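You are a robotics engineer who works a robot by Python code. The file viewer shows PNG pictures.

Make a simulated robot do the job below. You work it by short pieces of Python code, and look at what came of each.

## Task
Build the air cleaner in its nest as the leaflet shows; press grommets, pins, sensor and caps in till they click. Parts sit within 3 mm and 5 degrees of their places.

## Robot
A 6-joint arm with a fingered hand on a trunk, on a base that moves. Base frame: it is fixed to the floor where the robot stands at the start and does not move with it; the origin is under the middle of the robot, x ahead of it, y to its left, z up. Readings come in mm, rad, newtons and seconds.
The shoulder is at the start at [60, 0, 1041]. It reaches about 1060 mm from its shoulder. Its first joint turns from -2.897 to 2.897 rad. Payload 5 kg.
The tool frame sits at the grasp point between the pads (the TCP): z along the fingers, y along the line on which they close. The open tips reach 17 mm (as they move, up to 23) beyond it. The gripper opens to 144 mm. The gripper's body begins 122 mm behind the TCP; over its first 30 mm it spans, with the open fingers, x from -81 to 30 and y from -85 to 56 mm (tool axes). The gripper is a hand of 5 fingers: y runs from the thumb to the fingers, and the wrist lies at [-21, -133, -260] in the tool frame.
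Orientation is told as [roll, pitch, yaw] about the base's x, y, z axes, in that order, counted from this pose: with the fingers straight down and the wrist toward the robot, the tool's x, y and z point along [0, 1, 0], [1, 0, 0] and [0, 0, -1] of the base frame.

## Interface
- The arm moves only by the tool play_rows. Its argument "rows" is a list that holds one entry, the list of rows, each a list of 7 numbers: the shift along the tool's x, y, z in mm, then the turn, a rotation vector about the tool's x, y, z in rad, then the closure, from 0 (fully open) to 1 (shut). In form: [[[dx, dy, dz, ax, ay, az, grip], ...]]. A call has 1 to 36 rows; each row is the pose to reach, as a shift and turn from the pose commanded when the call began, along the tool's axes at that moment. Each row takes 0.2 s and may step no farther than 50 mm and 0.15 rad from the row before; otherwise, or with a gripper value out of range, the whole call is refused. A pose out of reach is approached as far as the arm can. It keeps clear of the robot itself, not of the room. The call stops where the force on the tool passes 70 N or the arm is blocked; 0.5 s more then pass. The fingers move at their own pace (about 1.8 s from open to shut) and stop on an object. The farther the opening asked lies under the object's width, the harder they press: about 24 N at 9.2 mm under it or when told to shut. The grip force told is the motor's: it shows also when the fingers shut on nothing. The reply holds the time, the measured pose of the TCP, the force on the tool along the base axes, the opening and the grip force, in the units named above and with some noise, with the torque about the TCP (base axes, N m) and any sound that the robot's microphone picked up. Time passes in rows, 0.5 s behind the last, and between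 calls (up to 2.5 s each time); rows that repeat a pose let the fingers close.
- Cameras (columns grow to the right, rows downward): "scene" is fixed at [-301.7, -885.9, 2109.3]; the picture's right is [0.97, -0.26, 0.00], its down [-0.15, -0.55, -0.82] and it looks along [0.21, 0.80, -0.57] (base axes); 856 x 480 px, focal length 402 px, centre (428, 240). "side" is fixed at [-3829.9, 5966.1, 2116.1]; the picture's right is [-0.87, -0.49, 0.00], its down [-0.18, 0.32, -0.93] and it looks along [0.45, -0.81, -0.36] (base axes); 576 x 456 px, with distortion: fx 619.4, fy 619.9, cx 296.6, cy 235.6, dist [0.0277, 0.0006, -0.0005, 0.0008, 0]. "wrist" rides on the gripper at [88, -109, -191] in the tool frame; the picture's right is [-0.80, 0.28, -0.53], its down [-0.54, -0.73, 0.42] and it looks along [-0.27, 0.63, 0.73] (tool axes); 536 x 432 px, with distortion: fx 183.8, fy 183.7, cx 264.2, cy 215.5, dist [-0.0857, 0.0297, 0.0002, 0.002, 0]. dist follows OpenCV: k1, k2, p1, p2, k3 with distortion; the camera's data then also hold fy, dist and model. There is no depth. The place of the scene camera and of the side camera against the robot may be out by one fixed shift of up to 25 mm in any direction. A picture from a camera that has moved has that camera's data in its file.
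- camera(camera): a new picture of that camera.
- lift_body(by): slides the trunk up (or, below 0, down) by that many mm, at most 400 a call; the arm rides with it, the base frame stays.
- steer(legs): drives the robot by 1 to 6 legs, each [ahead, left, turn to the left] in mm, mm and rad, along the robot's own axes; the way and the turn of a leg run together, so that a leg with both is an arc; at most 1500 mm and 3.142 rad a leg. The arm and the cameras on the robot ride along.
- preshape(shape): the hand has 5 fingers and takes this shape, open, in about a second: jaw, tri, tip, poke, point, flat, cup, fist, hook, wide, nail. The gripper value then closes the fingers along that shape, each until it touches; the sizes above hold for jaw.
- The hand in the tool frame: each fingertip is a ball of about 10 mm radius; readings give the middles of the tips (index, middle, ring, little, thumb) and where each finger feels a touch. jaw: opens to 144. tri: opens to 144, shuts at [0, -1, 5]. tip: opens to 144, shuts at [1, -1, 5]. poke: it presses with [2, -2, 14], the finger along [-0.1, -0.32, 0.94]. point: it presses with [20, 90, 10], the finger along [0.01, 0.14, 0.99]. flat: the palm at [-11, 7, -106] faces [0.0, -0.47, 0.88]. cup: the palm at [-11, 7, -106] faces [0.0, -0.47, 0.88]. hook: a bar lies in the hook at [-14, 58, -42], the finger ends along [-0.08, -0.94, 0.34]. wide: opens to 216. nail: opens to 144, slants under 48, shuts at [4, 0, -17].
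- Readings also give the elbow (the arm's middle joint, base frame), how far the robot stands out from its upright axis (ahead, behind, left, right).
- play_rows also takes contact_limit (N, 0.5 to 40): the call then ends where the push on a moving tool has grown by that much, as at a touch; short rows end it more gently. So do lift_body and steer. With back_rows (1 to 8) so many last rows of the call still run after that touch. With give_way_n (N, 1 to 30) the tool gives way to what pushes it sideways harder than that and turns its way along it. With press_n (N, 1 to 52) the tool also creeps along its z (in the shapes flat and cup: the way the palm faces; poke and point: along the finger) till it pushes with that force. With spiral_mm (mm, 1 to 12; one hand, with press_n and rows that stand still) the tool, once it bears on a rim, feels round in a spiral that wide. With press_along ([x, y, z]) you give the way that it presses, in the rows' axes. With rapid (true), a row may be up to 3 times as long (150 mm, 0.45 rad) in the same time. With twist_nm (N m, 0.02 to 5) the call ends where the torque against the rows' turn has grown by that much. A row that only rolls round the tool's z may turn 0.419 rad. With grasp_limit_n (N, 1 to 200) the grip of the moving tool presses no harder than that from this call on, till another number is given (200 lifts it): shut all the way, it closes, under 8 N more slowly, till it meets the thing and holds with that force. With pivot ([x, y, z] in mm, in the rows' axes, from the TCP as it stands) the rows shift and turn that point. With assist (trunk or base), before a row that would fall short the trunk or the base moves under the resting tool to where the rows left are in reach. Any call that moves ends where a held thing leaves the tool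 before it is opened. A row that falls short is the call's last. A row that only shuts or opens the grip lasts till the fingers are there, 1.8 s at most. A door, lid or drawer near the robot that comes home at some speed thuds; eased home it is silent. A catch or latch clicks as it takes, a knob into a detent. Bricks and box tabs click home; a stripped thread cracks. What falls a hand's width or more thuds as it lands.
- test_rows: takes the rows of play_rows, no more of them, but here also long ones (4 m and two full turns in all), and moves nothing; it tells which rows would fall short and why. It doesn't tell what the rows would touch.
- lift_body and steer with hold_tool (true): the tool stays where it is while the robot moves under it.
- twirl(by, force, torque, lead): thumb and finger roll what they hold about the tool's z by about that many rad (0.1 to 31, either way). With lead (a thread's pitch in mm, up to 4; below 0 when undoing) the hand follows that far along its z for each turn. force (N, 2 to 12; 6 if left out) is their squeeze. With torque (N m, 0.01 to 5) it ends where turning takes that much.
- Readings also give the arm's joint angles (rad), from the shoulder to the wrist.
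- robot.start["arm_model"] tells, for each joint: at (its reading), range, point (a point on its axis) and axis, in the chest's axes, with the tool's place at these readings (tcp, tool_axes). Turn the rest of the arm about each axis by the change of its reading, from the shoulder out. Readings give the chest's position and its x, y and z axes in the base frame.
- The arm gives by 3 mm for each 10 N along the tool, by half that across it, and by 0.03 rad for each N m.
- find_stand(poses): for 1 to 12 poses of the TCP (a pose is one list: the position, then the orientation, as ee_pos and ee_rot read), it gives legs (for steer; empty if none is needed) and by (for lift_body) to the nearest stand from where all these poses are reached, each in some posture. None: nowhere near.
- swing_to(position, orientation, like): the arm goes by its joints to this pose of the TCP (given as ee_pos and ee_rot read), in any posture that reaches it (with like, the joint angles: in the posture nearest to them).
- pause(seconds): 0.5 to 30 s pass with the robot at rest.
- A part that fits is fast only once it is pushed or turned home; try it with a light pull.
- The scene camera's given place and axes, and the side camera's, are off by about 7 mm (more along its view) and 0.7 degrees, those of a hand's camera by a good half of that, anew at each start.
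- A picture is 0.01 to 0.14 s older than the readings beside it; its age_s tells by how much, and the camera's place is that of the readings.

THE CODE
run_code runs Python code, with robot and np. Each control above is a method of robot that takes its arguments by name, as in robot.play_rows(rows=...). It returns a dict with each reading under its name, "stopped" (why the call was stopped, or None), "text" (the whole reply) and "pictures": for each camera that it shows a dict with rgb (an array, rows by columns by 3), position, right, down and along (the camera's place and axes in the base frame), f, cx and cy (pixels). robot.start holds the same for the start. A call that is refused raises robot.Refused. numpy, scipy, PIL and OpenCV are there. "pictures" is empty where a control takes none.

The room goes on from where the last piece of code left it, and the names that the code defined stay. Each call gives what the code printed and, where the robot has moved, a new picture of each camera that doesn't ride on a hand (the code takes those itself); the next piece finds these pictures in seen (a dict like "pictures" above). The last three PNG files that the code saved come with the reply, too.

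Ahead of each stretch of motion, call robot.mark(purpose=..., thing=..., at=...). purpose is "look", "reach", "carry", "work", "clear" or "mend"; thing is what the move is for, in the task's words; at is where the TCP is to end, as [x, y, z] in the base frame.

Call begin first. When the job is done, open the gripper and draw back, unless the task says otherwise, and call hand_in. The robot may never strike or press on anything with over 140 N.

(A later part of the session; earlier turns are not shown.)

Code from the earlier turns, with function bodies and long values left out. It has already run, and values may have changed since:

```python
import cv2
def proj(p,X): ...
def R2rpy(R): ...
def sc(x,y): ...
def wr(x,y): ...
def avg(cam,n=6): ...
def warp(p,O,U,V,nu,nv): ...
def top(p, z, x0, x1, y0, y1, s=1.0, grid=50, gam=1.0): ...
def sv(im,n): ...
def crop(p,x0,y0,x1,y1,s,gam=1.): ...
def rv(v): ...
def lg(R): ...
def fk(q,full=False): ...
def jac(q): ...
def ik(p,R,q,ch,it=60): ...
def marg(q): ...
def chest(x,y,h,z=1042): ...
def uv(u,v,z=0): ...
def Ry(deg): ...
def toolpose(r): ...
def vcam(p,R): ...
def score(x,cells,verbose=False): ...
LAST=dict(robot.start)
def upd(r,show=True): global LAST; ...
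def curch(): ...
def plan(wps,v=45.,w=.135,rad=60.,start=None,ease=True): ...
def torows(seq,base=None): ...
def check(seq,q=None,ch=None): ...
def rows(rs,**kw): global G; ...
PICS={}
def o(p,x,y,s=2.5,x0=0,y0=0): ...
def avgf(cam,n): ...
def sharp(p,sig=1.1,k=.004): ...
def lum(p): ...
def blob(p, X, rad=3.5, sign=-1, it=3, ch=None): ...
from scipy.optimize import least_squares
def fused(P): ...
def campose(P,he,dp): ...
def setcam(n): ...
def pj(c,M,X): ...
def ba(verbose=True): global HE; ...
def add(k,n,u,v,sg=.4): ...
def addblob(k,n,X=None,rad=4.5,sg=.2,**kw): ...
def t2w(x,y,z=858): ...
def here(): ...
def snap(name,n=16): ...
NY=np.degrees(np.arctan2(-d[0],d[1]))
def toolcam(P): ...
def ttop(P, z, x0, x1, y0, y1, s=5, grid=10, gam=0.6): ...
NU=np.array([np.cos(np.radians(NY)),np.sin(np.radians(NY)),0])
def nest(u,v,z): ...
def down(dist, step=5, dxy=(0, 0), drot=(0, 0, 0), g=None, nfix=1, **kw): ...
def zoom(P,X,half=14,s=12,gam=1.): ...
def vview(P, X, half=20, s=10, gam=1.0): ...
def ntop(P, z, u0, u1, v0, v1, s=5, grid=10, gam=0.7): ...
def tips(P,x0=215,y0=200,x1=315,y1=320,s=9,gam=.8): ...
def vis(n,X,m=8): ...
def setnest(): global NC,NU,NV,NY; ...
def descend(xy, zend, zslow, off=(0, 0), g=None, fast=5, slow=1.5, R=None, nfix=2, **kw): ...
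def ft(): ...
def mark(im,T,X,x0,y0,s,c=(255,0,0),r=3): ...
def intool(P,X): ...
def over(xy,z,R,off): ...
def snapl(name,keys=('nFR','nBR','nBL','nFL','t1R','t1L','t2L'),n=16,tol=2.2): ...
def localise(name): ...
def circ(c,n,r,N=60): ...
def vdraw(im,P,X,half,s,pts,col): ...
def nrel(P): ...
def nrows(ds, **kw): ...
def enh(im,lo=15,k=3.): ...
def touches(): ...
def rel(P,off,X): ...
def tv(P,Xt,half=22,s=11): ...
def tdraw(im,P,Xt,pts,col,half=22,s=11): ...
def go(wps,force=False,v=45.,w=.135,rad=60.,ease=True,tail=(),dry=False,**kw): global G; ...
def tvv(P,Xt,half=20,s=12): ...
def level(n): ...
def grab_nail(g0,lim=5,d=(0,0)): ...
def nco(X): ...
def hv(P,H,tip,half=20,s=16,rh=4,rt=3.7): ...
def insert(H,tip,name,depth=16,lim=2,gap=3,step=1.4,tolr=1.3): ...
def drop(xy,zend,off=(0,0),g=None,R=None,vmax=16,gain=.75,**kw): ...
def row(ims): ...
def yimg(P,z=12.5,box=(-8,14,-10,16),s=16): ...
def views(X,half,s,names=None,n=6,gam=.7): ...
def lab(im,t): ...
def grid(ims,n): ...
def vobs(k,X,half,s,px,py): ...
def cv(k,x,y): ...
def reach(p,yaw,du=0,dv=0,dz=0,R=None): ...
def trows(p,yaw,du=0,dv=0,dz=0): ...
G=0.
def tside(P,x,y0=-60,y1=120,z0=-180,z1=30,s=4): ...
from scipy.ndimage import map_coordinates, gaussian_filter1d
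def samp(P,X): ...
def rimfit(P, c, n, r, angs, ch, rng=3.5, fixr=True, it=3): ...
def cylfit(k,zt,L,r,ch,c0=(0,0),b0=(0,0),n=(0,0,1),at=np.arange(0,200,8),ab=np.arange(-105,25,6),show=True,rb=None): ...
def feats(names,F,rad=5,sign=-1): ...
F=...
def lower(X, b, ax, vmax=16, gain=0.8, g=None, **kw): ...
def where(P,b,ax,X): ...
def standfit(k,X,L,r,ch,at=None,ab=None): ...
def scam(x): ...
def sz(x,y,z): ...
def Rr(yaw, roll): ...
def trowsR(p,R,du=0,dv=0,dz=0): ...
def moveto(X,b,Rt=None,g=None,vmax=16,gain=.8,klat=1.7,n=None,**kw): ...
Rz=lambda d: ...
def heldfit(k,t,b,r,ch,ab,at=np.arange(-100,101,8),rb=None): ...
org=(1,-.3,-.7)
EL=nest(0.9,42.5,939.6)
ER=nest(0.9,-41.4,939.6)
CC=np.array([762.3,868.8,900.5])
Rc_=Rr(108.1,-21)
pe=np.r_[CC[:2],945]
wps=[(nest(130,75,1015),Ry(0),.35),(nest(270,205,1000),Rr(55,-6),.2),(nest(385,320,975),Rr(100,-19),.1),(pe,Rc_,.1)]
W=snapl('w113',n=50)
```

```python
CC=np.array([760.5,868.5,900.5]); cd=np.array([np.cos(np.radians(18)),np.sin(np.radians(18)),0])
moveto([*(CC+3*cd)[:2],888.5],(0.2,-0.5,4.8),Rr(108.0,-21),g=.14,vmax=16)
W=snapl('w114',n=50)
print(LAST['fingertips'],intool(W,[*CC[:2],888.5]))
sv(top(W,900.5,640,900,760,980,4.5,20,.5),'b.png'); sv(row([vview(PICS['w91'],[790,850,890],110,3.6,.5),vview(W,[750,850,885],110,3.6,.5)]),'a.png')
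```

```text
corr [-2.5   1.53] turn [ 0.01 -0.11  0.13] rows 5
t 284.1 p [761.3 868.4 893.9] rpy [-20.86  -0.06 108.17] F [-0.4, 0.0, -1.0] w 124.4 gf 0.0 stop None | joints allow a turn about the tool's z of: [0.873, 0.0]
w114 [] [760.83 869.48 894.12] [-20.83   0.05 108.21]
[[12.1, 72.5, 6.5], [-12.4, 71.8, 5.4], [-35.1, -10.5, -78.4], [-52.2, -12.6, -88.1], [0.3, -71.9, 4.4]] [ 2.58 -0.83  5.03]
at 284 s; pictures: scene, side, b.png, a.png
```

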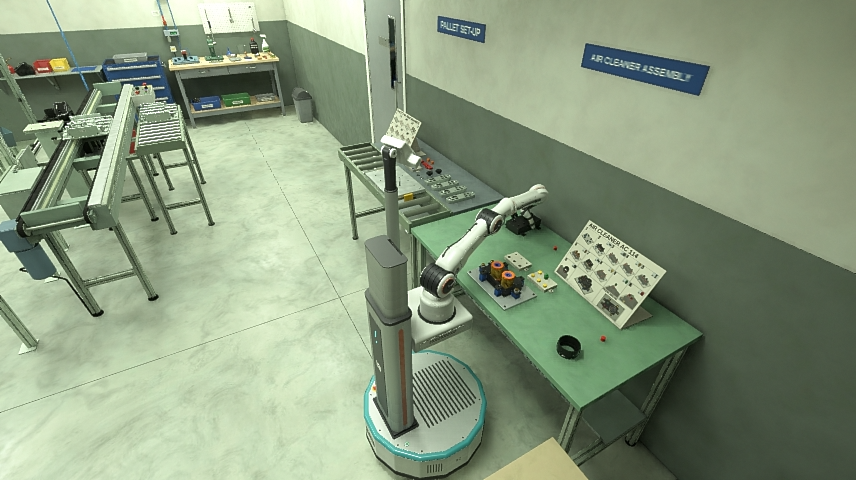

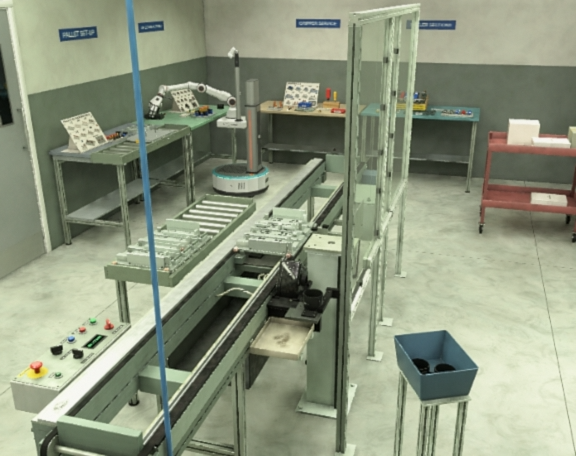

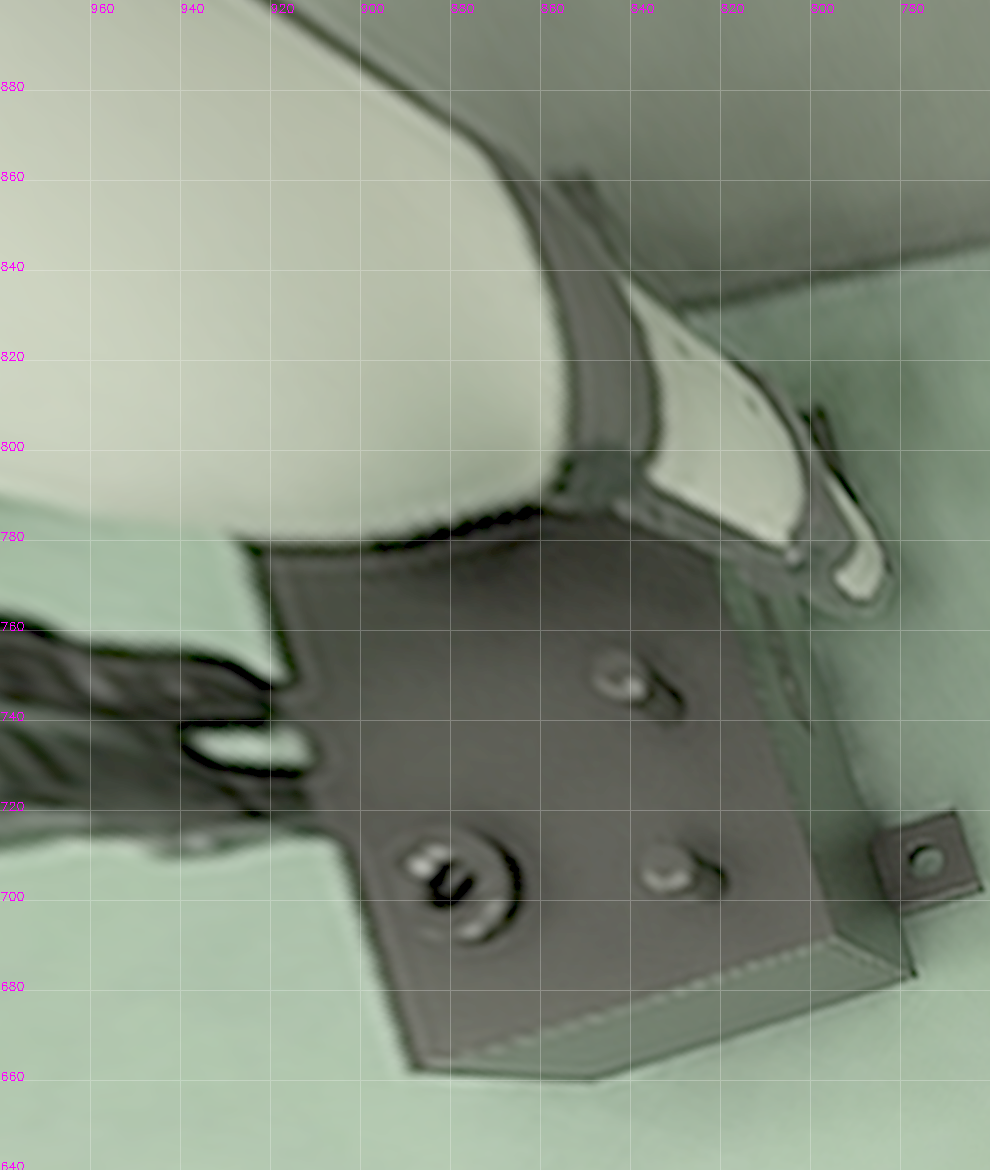

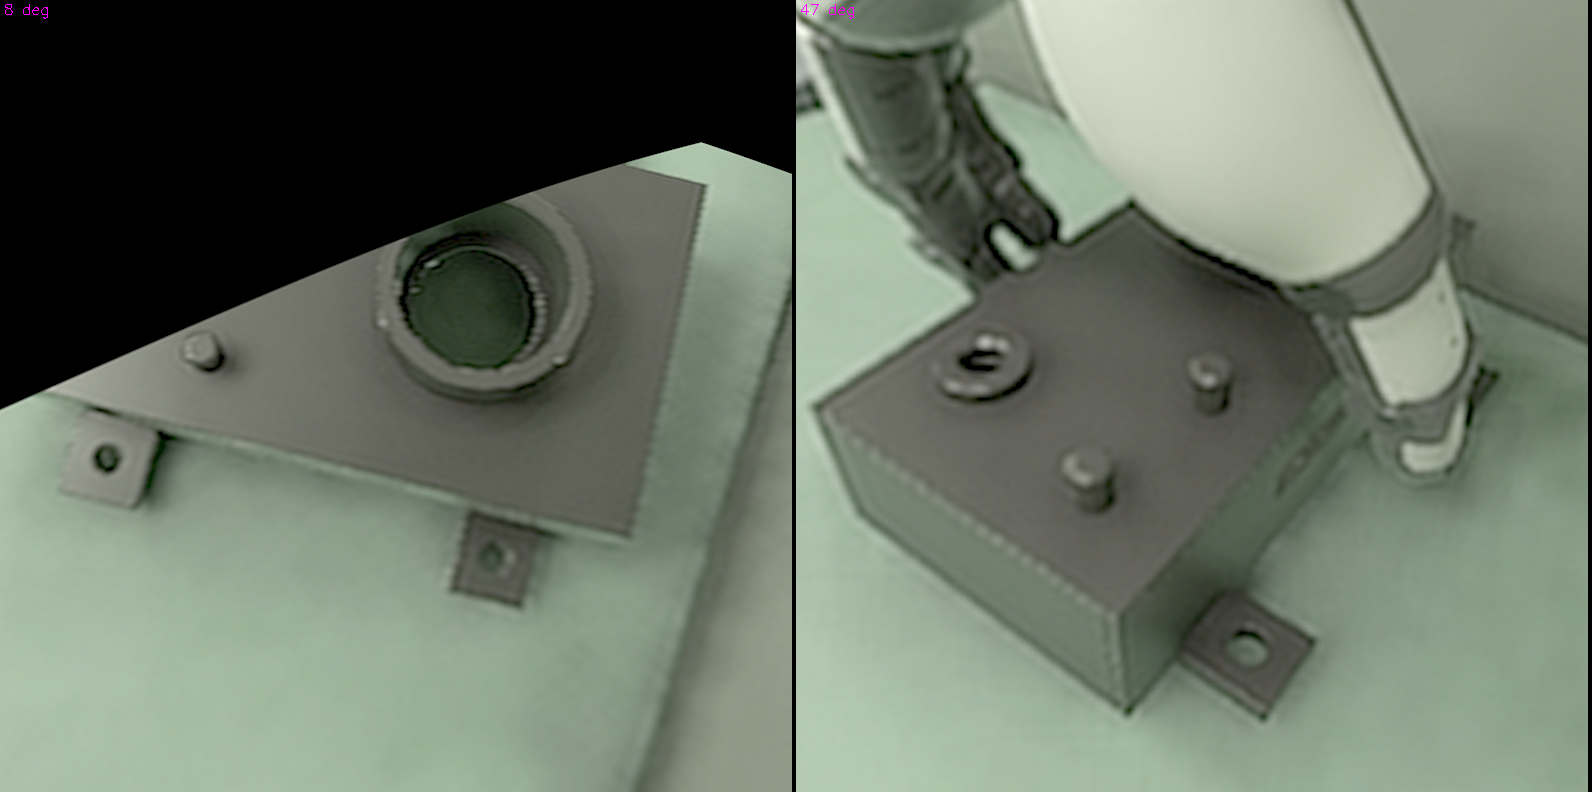

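```python
def lum(P):
    if 'lum' not in P: P['lum']=(255*(P['rgb'].astype(np.float32).mean(2)/255)**.6)
    return P['lum']
def edgeobs(P,A,B,pol,n=14,rng=2.5):
    # points on the image edge near the 3D segment A-B; pol +1: brighter on the right of A->B (as seen), -1 darker, 0 either
    t=np.linspace(0,1,n)[:,None]; X=A+(B-A)*t; u=proj(P,X); u2=proj(P,X+(B-A)*.01); d=u2-u; d/=np.linalg.norm(d,axis=1)[:,None]; nr=np.c_[-d[:,1],d[:,0]]
    s=np.arange(-rng,rng+.01,.1); V=0
    for a in (-1,0,1):
        pts=u[:,None]+s[None,:,None]*nr[:,None]+a*d[:,None]; V=V+map_coordinates(lum(P),[pts[...,1],pts[...,0]],order=3,mode='nearest')
    g=gaussian_filter1d(V/3,3,axis=1,order=1)*10; g=np.abs(g) if pol==0 else g*pol
    j=g.argmax(1); ok=(j>1)&(j<len(s)-2)&(u[:,0]>3)&(u[:,0]<532)&(u[:,1]>3)&(u[:,1]<428)
    return t[ok,0],(u+s[j][:,None]*nr)[ok],nr[ok],g.max(1)[ok]
def edgefit(model,x0,sig,it=3,rng=3,show=True):
    # model(x) -> list of (P,A,B,pol)
    x=np.array(x0,float); x0=x.copy(); sig=np.array(sig,float)
    for k in range(it):
        E=[edgeobs(P,A,B,pol,rng=rng if k==0 else 1.6) for P,A,B,pol in model(x)]
        def f(x):
            o_=[((proj(P,A+(B-A)*e[0][:,None])-e[1])*e[2]).sum(1)*np.minimum(1,e[3]/8) if len(e[0]) else np.zeros(0) for (P,A,B,pol),e in zip(model(x),E)]
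            f.last=o_; return np.r_[np.concatenate(o_)/.3,(x-x0)/sig]
        s=least_squares(f,x,loss='soft_l1'); x=s.x
    f(x)
    if show: print('res',[ (round(float(r_.mean()),2),round(float(r_.std()),2)) if len(r_) else None for r_ in f.last])
    return x
def drawm(P,segs,box,s=6,gam=.5):
    im=np.ascontiguousarray(crop(P,*box,s,gam))
    for Q,A,B,pol in segs:
        if Q is not P: continue
        for u in proj(P,A+(B-A)*np.linspace(0,1,12)[:,None]): cv2.circle(im,(int((u[0]+.5-box[0])*s),int((u[1]+.5-box[1])*s)),1,(255,0,0),-1)
    return im
def cseg(D,which):
    a,b,h,la,lv,lw,lt=D
    S_={'topFar':([a,b-3,h],[a,b-40,h]),'topEnd':([-a+4,b,h],[a-4,b,h]),'botEnd':([-a+4,b,0],[a-4,b,0]),'vertFar':([a,b,3],[a,b,h-3]),'topNear':([-a,b-4,h],[-a,15,h]),
        'botNear':([-a,46,0],[-a,10,0]),'botNear0':([-a,b-2,0],[-a,b-12,0]),'vertNear':([-a,b,3],[-a,b,h-3]),
        'lugOut':([-la,lv+lw-2,0],[-la,lv-lw+2,0]),'lugOutT':([-la,lv+lw-2,lt],[-la,lv-lw+2,lt]),'lugL':([-la+2,lv+lw,0],[-a-3,lv+lw,0]),'lugR':([-la+2,lv-lw,lt],[-a-6,lv-lw,lt]),'topFar2':([a,-10,h],[a,-50,h])}
    return [np.array(S_[k],float) for k in which]
CD0=[49.3,88,43.5,76,60.5,11,5]
wh=['topFar','topEnd','botEnd','vertFar','topNear','botNear','botNear0','lugOutT','lugL','lugR']
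def m0(x):
    Rm=Rz(x[2]); o_=np.array([x[0],x[1],x[3]]); D=[*x[4:8],60.5,*x[8:10]]
    return [(PICS[k],o_+Rm@s[0],o_+Rm@s[1],0) for k in('w113','w114') for s in cseg(D,wh)]
x=edgefit(m0,[760.5,868.5,108,857,49.3,88,43.5,76,11,5],[3,3,2,1,.5,.5,3,1,1,1]); print(x)
sv(row([drawm(PICS['w113'],m0(x),(140,170,290,330),5),drawm(PICS['w114'],m0(x),(150,150,300,310),5)]),'a.png')
```

```text
res [(-0.21, 0.05), (-0.37, 0.21), (-0.19, 0.07), (-0.22, 0.15), (-0.26, 0.38), (-0.28, 0.13), (-0.07, 0.05), (-0.15, 0.09), (-0.16, 0.13), (-0.15, 0.05), (0.14, 0.05), (0.18, 0.28), (0.22, 0.09), (0.4, 0.08), (0.05, 0.34), (0.04, 0.26), (0.28, 0.11), (0.16, 0.17), (0.13, 0.1), (0.13, 0.11)]
[763.07 869.81 107.84 855.87  49.78  90.32  44.11  76.2   11.93   4.13]
at 284 s; pictures: a.png
```

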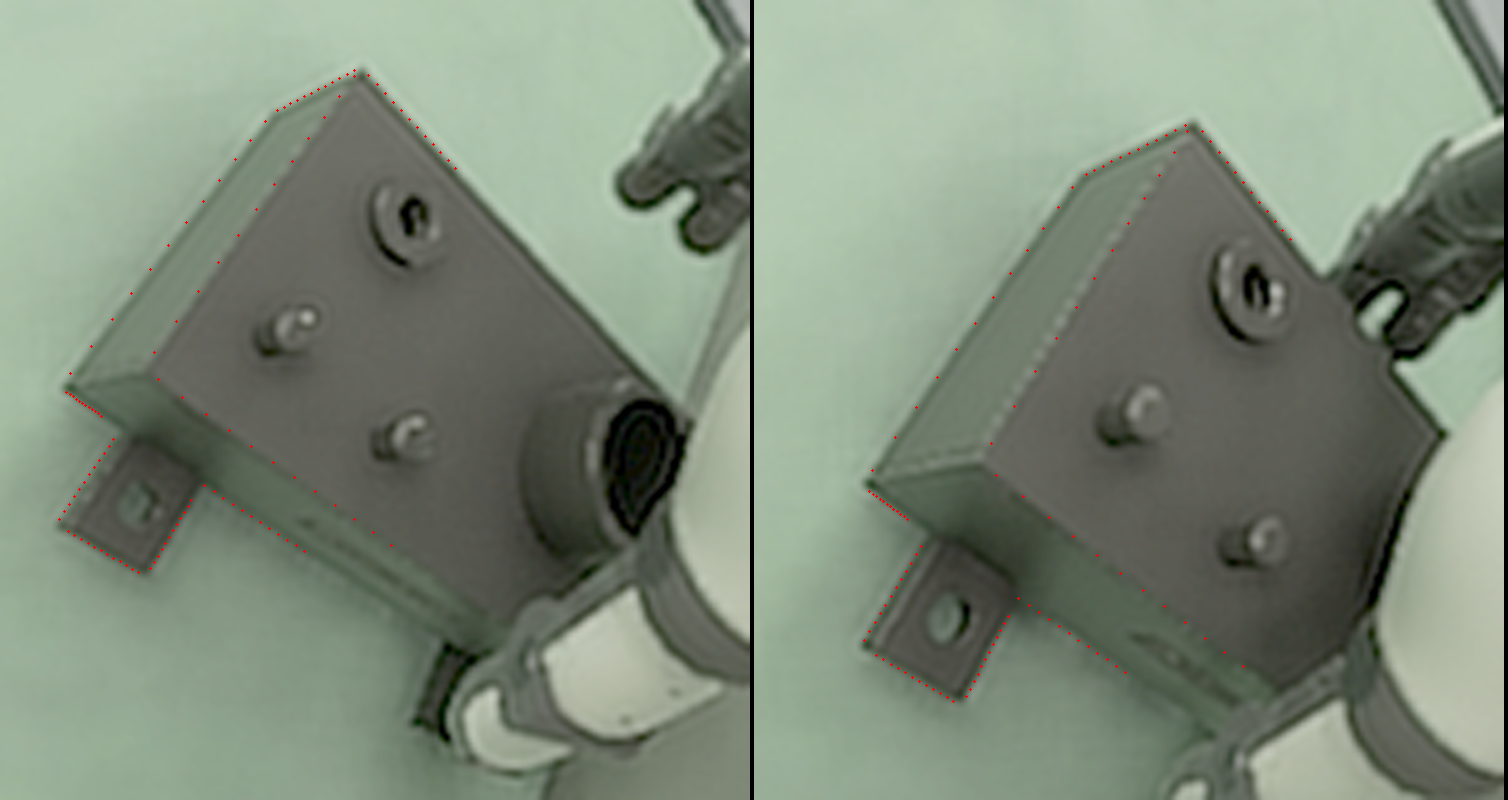

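```python
CD=[49.5,89.6,44.1,76,60.5,11.6,4.1]
def covfit(k,o_,Rm,wh=wh,sig=(4,4,4,3,3,3),show=True,rng=3):
    P=PICS[k]
    def m(x):
        Rx=rv(np.radians(x[3:]))@Rm; return [(P,o_+x[:3]+Rx@s[0],o_+x[:3]+Rx@s[1],0) for s in cseg(CD,wh)]
    x=edgefit(m,np.zeros(6),sig,show=show,rng=rng); covfit.segs=m(x)
    return o_+x[:3],rv(np.radians(x[3:]))@Rm
oc,Rcv=covfit('w114',np.array([762.4,869.6,855.9]),Rz(107.84)); print(oc,np.degrees(lg(Rcv@Rz(107.84).T)))
W=PICS['w114']; oct_=intool(W,oc); Rct=W['R'].T@Rcv
r=rows([[0,-.4,0,0,0,0,.2],[0,-.4,0,0,0,0,.26],[0,-.4,0,0,0,0,.31],[0,-.4,0,0,0,0,.5]],grasp_limit_n=200)
print(LAST['fingertips']); tc=touches(); assert tc[0] and tc[1] and tc[4]
robot.mark(purpose="carry", thing="cover", at=[430,440,948])
r=nrows([(-.1*z,0,z,.5) for z in (3,10,22,36,48,54)])
W=snapl('w115',n=40)
o2,R2=covfit('w115',W['tcp']+W['R']@oct_,W['R']@Rct,rng=5); print(intool(W,o2)-oct_,np.degrees(lg(W['R'].T@R2@Rct.T)),LAST['fingertips'])
sv(drawm(W,covfit.segs,(140,140,310,320),5),'a.png')
```

```text
res [(-0.04, 0.08), (0.03, 0.34), (0.09, 0.1), (0.05, 0.14), (-0.1, 0.35), (-0.25, 0.22), (0.11, 0.15), (0.15, 0.14), (0.06, 0.05), (-0.31, 0.13)]
[761.99 869.17 857.14] [-0.19 -0.22  0.22]
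t 286.4 p [761.6 867.9 893.8] rpy [-20.86  -0.06 108.17] F [-0.4, 0.5, 0.5] w 98.1 gf 24.0 stop None | mean force: [-0.04, 0.41, -0.05] / touch: [[11.7, 49.5, 5.5], [-12.1, 49.8, 5.4], -, -, [1.5, -49.8, 5.0]] / joints allow a turn about the tool's z of: [0.873, 0.0]
[[12.1, 58.3, 6.0], [-12.2, 56.8, 6.6], [-35.4, -8.6, -89.5], [-51.2, -10.3, -97.0], [1.2, -57.1, 5.1]]
t 288.3 p [757.4 866.7 948.4] rpy [-20.86   0.06 108.17] F [-0.2, 0.3, -2.2] w 95.6 gf 24.1 stop None | touch: [[12.0, 50.0, 5.5], [-11.9, 49.3, 5.2], -, -, [0.0, -50.1, 4.8]] / joints allow a turn about the tool's z of: [0.873, 0.0]
w115 [] [756.19 867.16 948.17] [-20.8    0.11 108.2 ]
res [(-0.07, 0.1), (0.06, 0.32), (0.09, 0.08), (0.07, 0.09), (-0.15, 0.31), (-0.15, 0.17), (0.24, 0.05), (0.02, 0.13), (-0.01, 0.14), (-0.21, 0.09)]
[ 0.78  1.19 -0.05] [0.08 0.38 0.58] [[12.1, 58.3, 6.0], [-12.2, 56.8, 6.6], [-35.8, -5.8, -93.0], [-52.6, -8.2, -101.4], [1.2, -57.1, 5.1]]
at 288 s; pictures: scene, side, a.png
```

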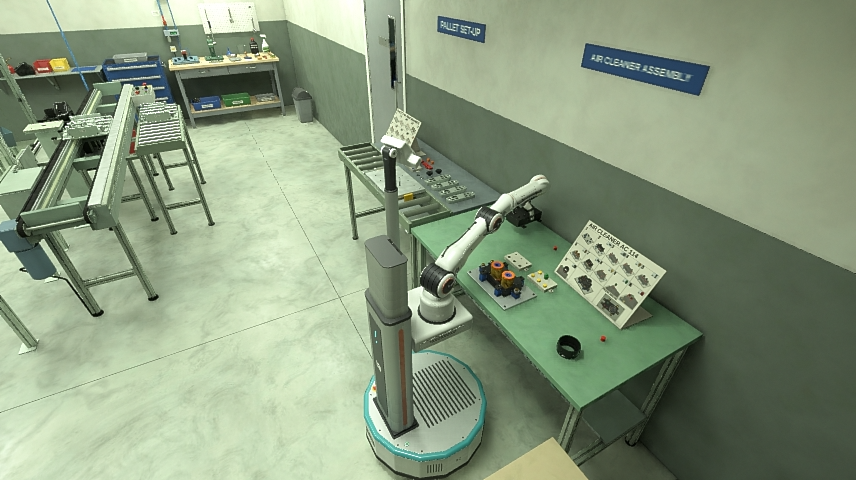

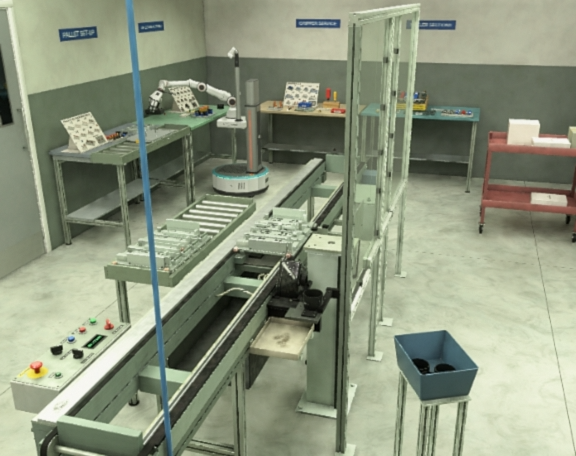

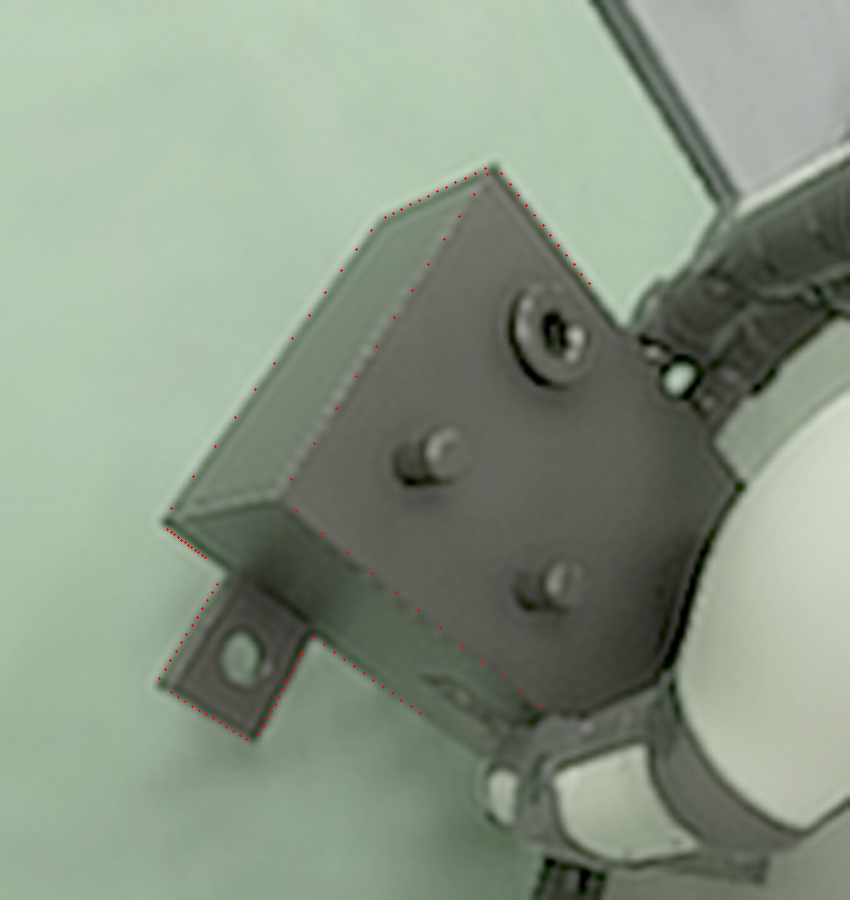

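```python
oct_=intool(W,o2); Rct=W['R'].T@R2
upd(robot.steer(legs=[[-92,2,0]]))
print(nco([*LAST['robot x, y, heading'][:2],0]),LAST['robot x, y, heading'])
HC=nest(0.7,0.8,911)
Re=Rz(NY)@Rct.T
pe=HC+[0,0,58]-Re@oct_
p,R=here()
wps=[(nest(225,240,1010),Rz(-28)@R,.5),(nest(50,52,1016),Rz(10)@Re,.5),(pe,Re,.5)]
go(wps,v=40,w=.125)
W=snapl('w116',n=50)
o2,R2=covfit('w116',W['tcp']+W['R']@oct_,W['R']@Rct); print(intool(W,o2)-oct_,np.degrees(lg(W['R'].T@R2@Rct.T)),nco(o2),np.degrees(lg(R2@Rz(NY).T)))
sv(drawm(W,covfit.segs,(110,140,310,340),5),'a.png'); sv(W['rgb'],'b.png')
```

```text
t 289.5 p [666.8 847.3 947.3] rpy [-20.74   0.06 108.29] F [0.9, -0.4, -2.0] w 95.6 gf 23.4 stop None | touch: [[12.5, 49.8, 5.7], [-12.3, 49.9, 5.0], -, -, [0.1, -50.1, 4.8]]
[-503.18   -0.64    0.  ] [-60.8, 325.2, 0.246]
rows 16 maxerr 0.0000 minsv 0.19 minmarg 0.28 maxdq 0.27 qend [-0.22 -0.34  0.    2.29 -0.91  0.83  0.32]
t 293.7 p [ 426.5  438.9 1004.4] rpy [-21.08   0.    13.58] F [-0.5, -0.1, -2.1] w 96.0 gf 24.5 stop None | touch: [[12.5, 49.8, 5.7], [-11.7, 49.8, 6.1], -, -, [1.2, -49.5, 4.8]] / joints allow a turn about the tool's z of: [3.665, -2.269]
w116 ['nFR', 'nBL', 'nFL', 't1L'] [ 425.4   439.14 1005.38] [-21.05   0.    13.58]
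res [(-0.09, 0.15), (-0.01, 0.15), (0.5, 0.42), (-0.03, 0.28), (-0.17, 0.22), (-0.02, 0.48), (0.19, 0.26), (0.02, 0.13), (0.18, 0.37), (-0.91, 0.18)]
[ 0.78 -0.27  0.57] [0.21 0.68 0.17] [ -3.52   1.72 967.36] [ 0.63  0.37 -0.3 ]
at 294 s; pictures: scene, side, a.png, b.png
```

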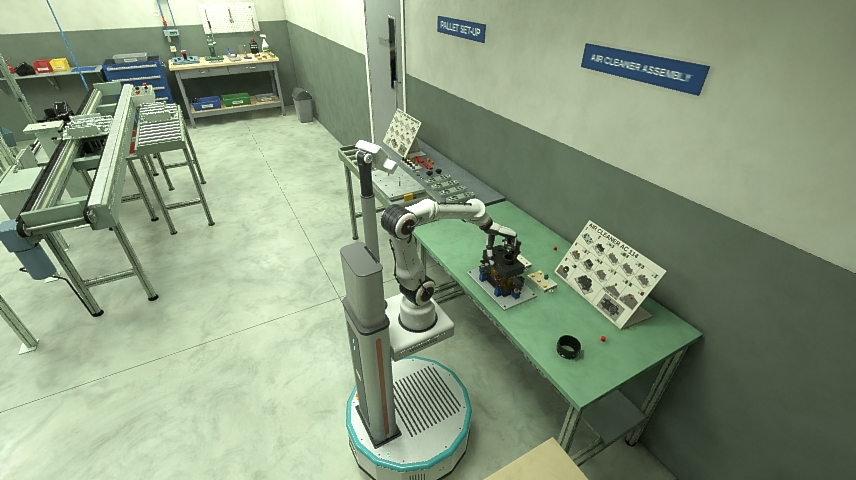

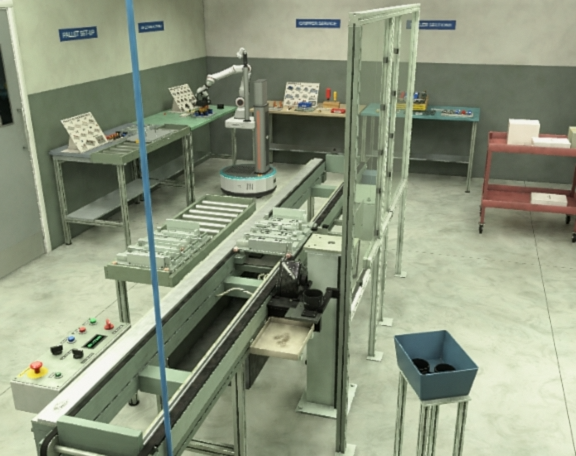

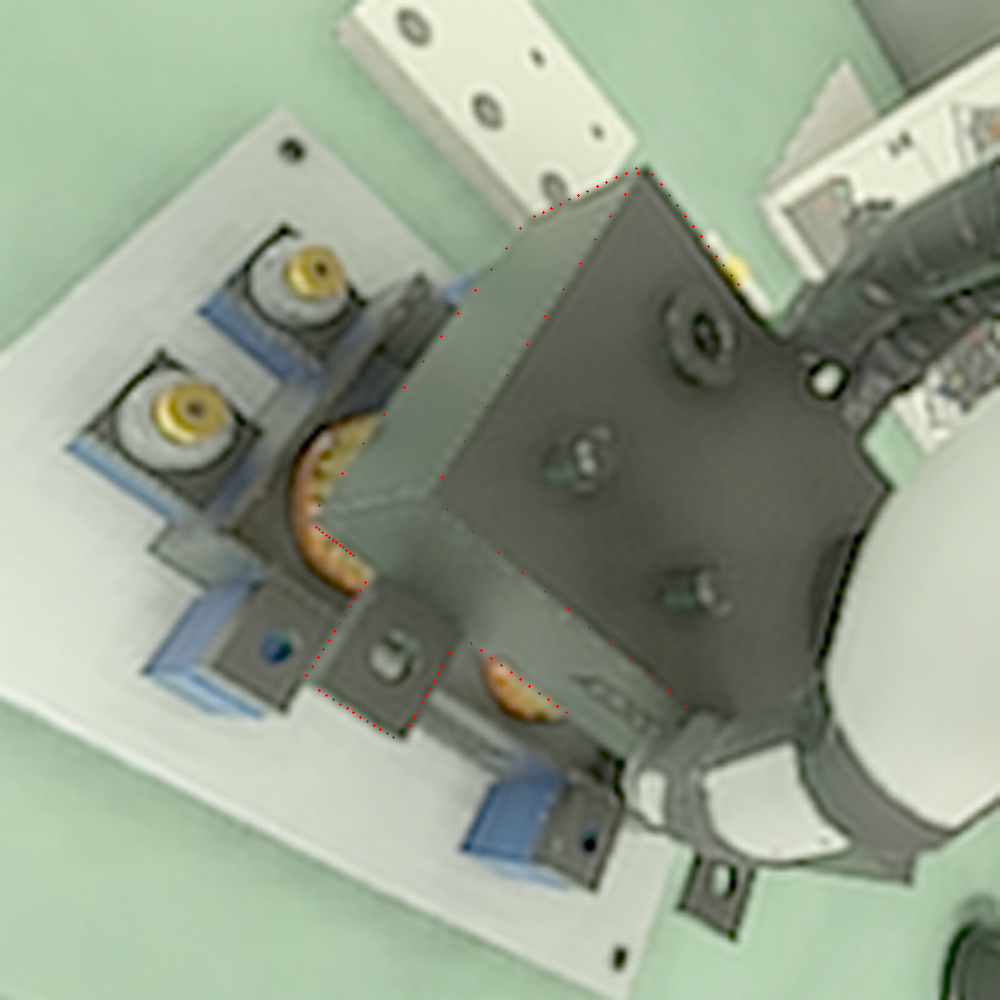

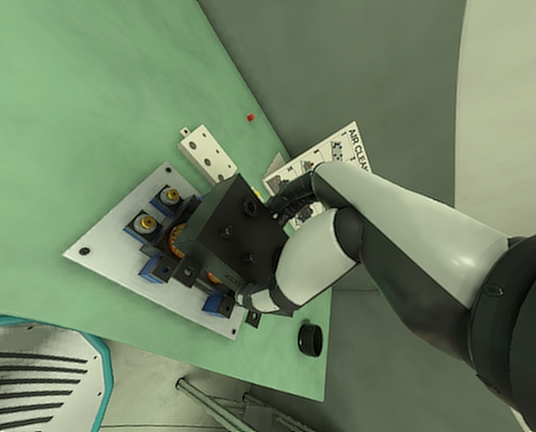

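```python
def covnow(W): return W['tcp']+W['R']@oct_,W['R']@Rct
o1,R1=covnow(W); print(nco(o1),np.degrees(lg(R1@Rz(NY).T)))
def lugs(W,zc):
    return grid([ntop(W,zc,-85,-40,v-22,v+22,9,5,.5) for v in(60,-60)]+[ntop(W,911,-85,-40,v-22,v+22,9,5,.5) for v in(60,-60)],4)
sv(lugs(W,o1[2]+4.1),'a.png')
W5=PICS['w115']; o5,R5=covnow(W5)
def ctop(P,o_,Rm,z,u0,u1,v0,v1,s=8,grid=5,gam=.5):
    q=dict(P); q['position']=Rm.T@(P['position']-o_)
    for k in('right','down','along'): q[k]=Rm.T@P[k]
    return top(q,z,u0,u1,v0,v1,s,grid,gam)
sv(row([ctop(P,*covnow(P),4.1,-85,-40,v-22,v+22,9) for P in(W5,W) for v in(60,-60)]),'b.png')
feats(['w116'],{k:F[k] for k in('sLN','sLF')},3.5)
```

```text
[ -3.24   1.21 968.16] [ 0.    0.08 -0.06]
  sLN w116 [-25.74 112.21 909.3 ] 52
  sLF w116 [ 28.02 111.79 909.3 ] 65
at 294 s; pictures: a.png, b.png
```

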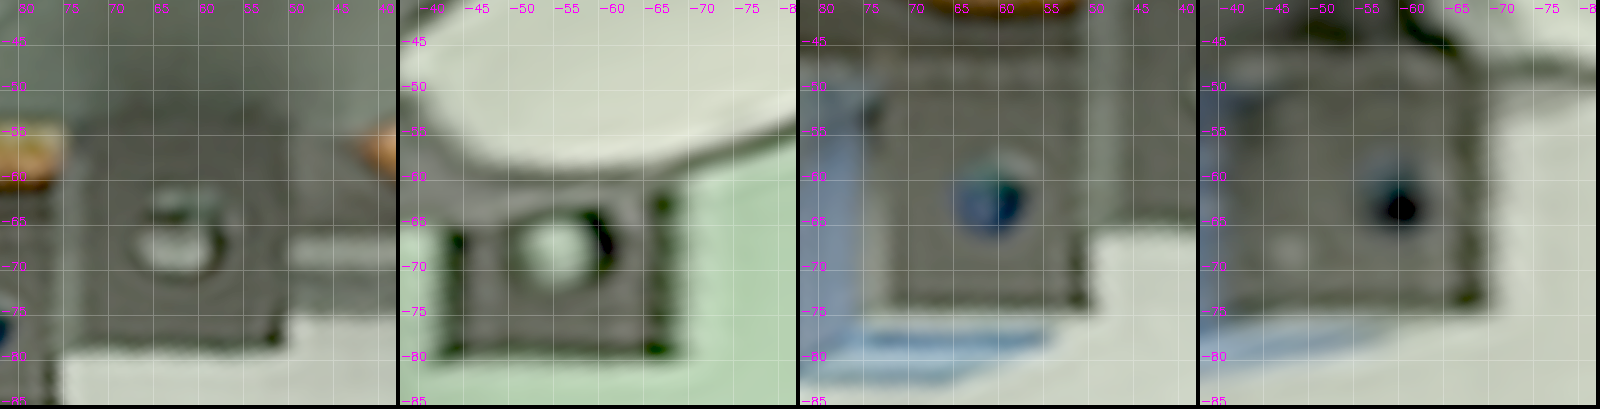

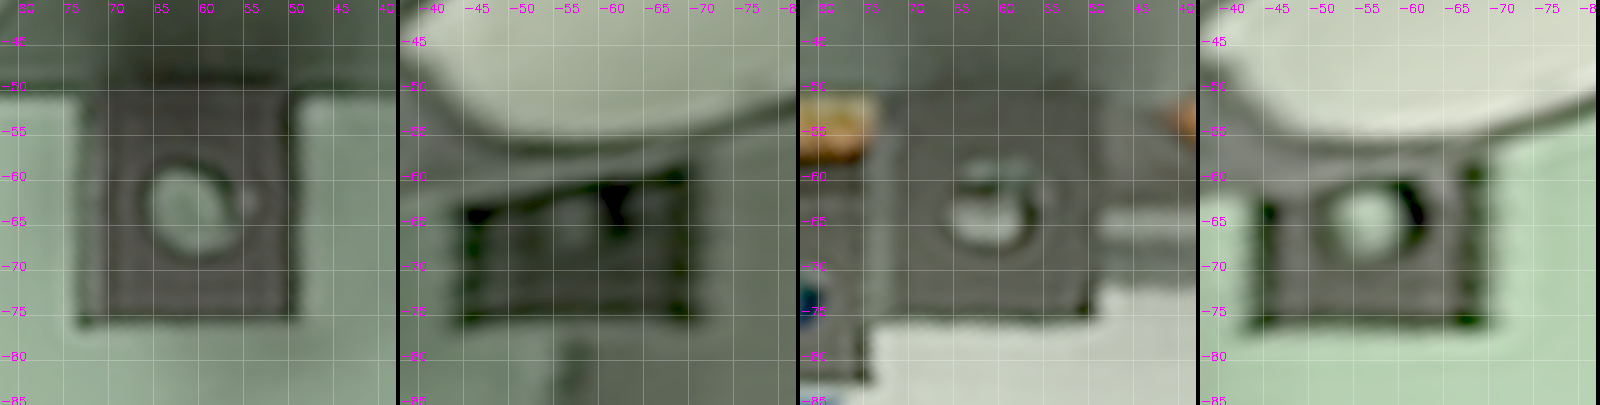

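```python
Rcov=rv(np.radians(.6)*NU)@Rz(NY); ocov=nest(-3.8,1.3,967.8)
oct_=intool(W,ocov); Rct=W['R'].T@Rcov
Re=Rz(NY+.05)@Rct.T
moveto(HC+[0,0,12],oct_,Re,vmax=13,klat=2)
W=snapl('w117',n=50)
o1,R1=covnow(W); print(nco(o1),np.degrees(lg(Rz(NY).T@R1)))
o2,R2=covfit('w117',o1,R1); print(nco(o2),np.degrees(lg(Rz(NY).T@R2)))
sv(lugs(W,o1[2]+4.1),'a.png'); sv(drawm(W,covfit.segs,(110,140,310,340),5),'b.png')
```

```text
corr [3.9  0.45] turn [-0.01 -0.6  -0.05] rows 6
t 295.3 p [431.  440.7 960. ] rpy [-21.72  -0.17  13.58] F [-0.9, 1.1, -2.2] w 95.4 gf 23.6 stop None | touch: [[12.4, 50.2, 5.8], [-12.1, 49.3, 6.0], -, -, [0.8, -50.4, 5.4]] / joints allow a turn about the tool's z of: [3.491, -0.175]
w117 ['nFR', 'nBL', 'nFL', 't1L'] [430.95 440.68 960.62] [-21.66  -0.18  13.58]
[  2.07   1.16 923.05] [-0.01 -0.19 -0.  ]
res [(-0.1, 0.18), (-0.03, 0.08), (0.12, 0.24), (-0.06, 0.21), (-0.14, 0.26), (-0.05, 0.86), (0.28, 0.4), (0.17, 0.63), (0.28, 0.13), (-0.61, 0.26)]
[ -0.94   2.98 925.12] [ 0.31  1.45 -0.83]
at 295 s; pictures: scene, side, a.png, b.png
```

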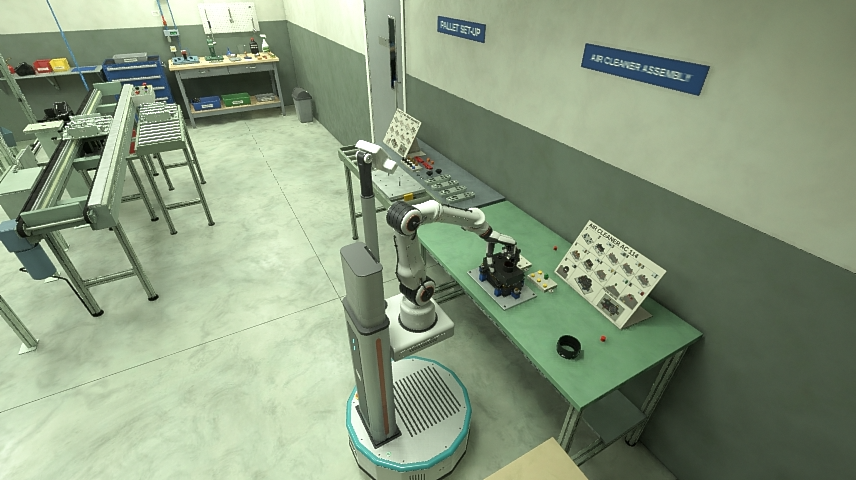

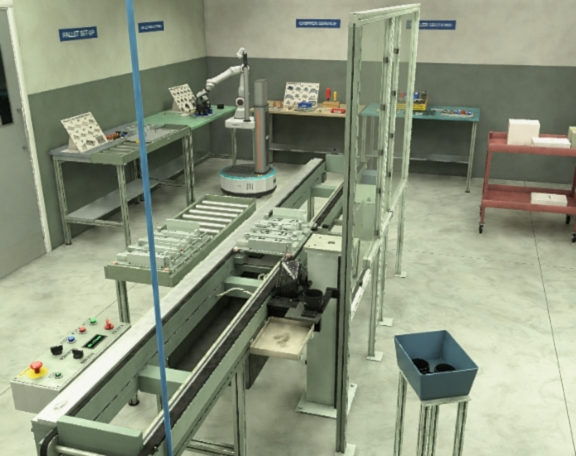

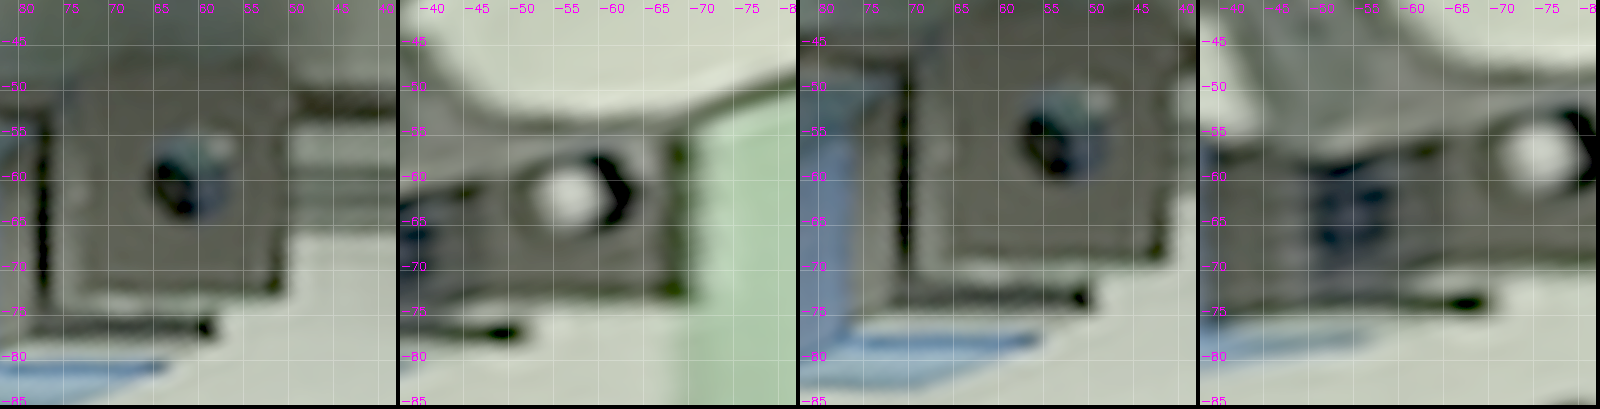

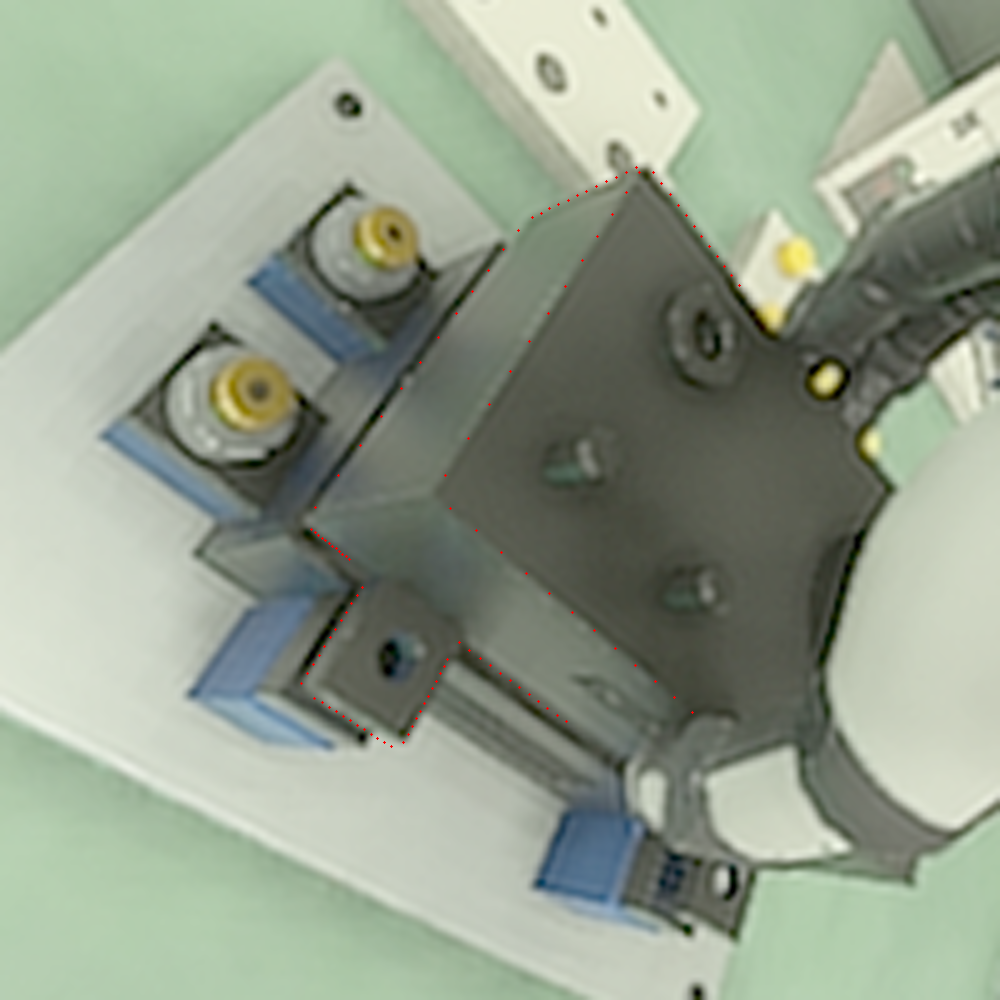

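```python
zs=[0.5,1.5,3,4.5,6,7.5,9,10.5,12,13.5,15,16.5,18]
r=nrows([(-1.15*min(1,(i+1)/2),-0.1,-z,G) for i,z in enumerate(zs)],contact_limit=5)
W=snapl('w118',n=50)
o1,R1=covnow(W); print(nco(o1),np.degrees(lg(Rz(NY).T@R1)))
sv(lugs(W,915),'a.png'); sv(crop(W,110,140,310,340,5,.5),'b.png')
```

```text
t 298.3 p [430.7 441.1 949.2] rpy [-21.77  -0.29  13.64] F [-0.5, -2.6, -0.5] w 95.6 gf 24.2 stop stopped in row 12: the force on the tool changed by as much as was asked; the commanded pose now lies on the row's line, as far along as the tool got | touch: [[12.4, 50.1, 5.8], [-12.0, 50.1, 6.6], -, -, [-0.1, -50.0, 4.5]] / joints allow a turn about the tool's z of: [3.491, -0.175] / stopped in row 12: the force on the tool changed by as much as was asked; the commanded pose now lies on the row's line, as far along as the tool got
w118 ['nFR', 'nBL', 'nFL', 't1R', 't1L'] [430.28 440.55 949.63] [-21.75  -0.28  13.56]
[  1.46   1.12 912.06] [-0.1  -0.29 -0.03]
at 298 s; pictures: scene, side, a.png, b.png
```

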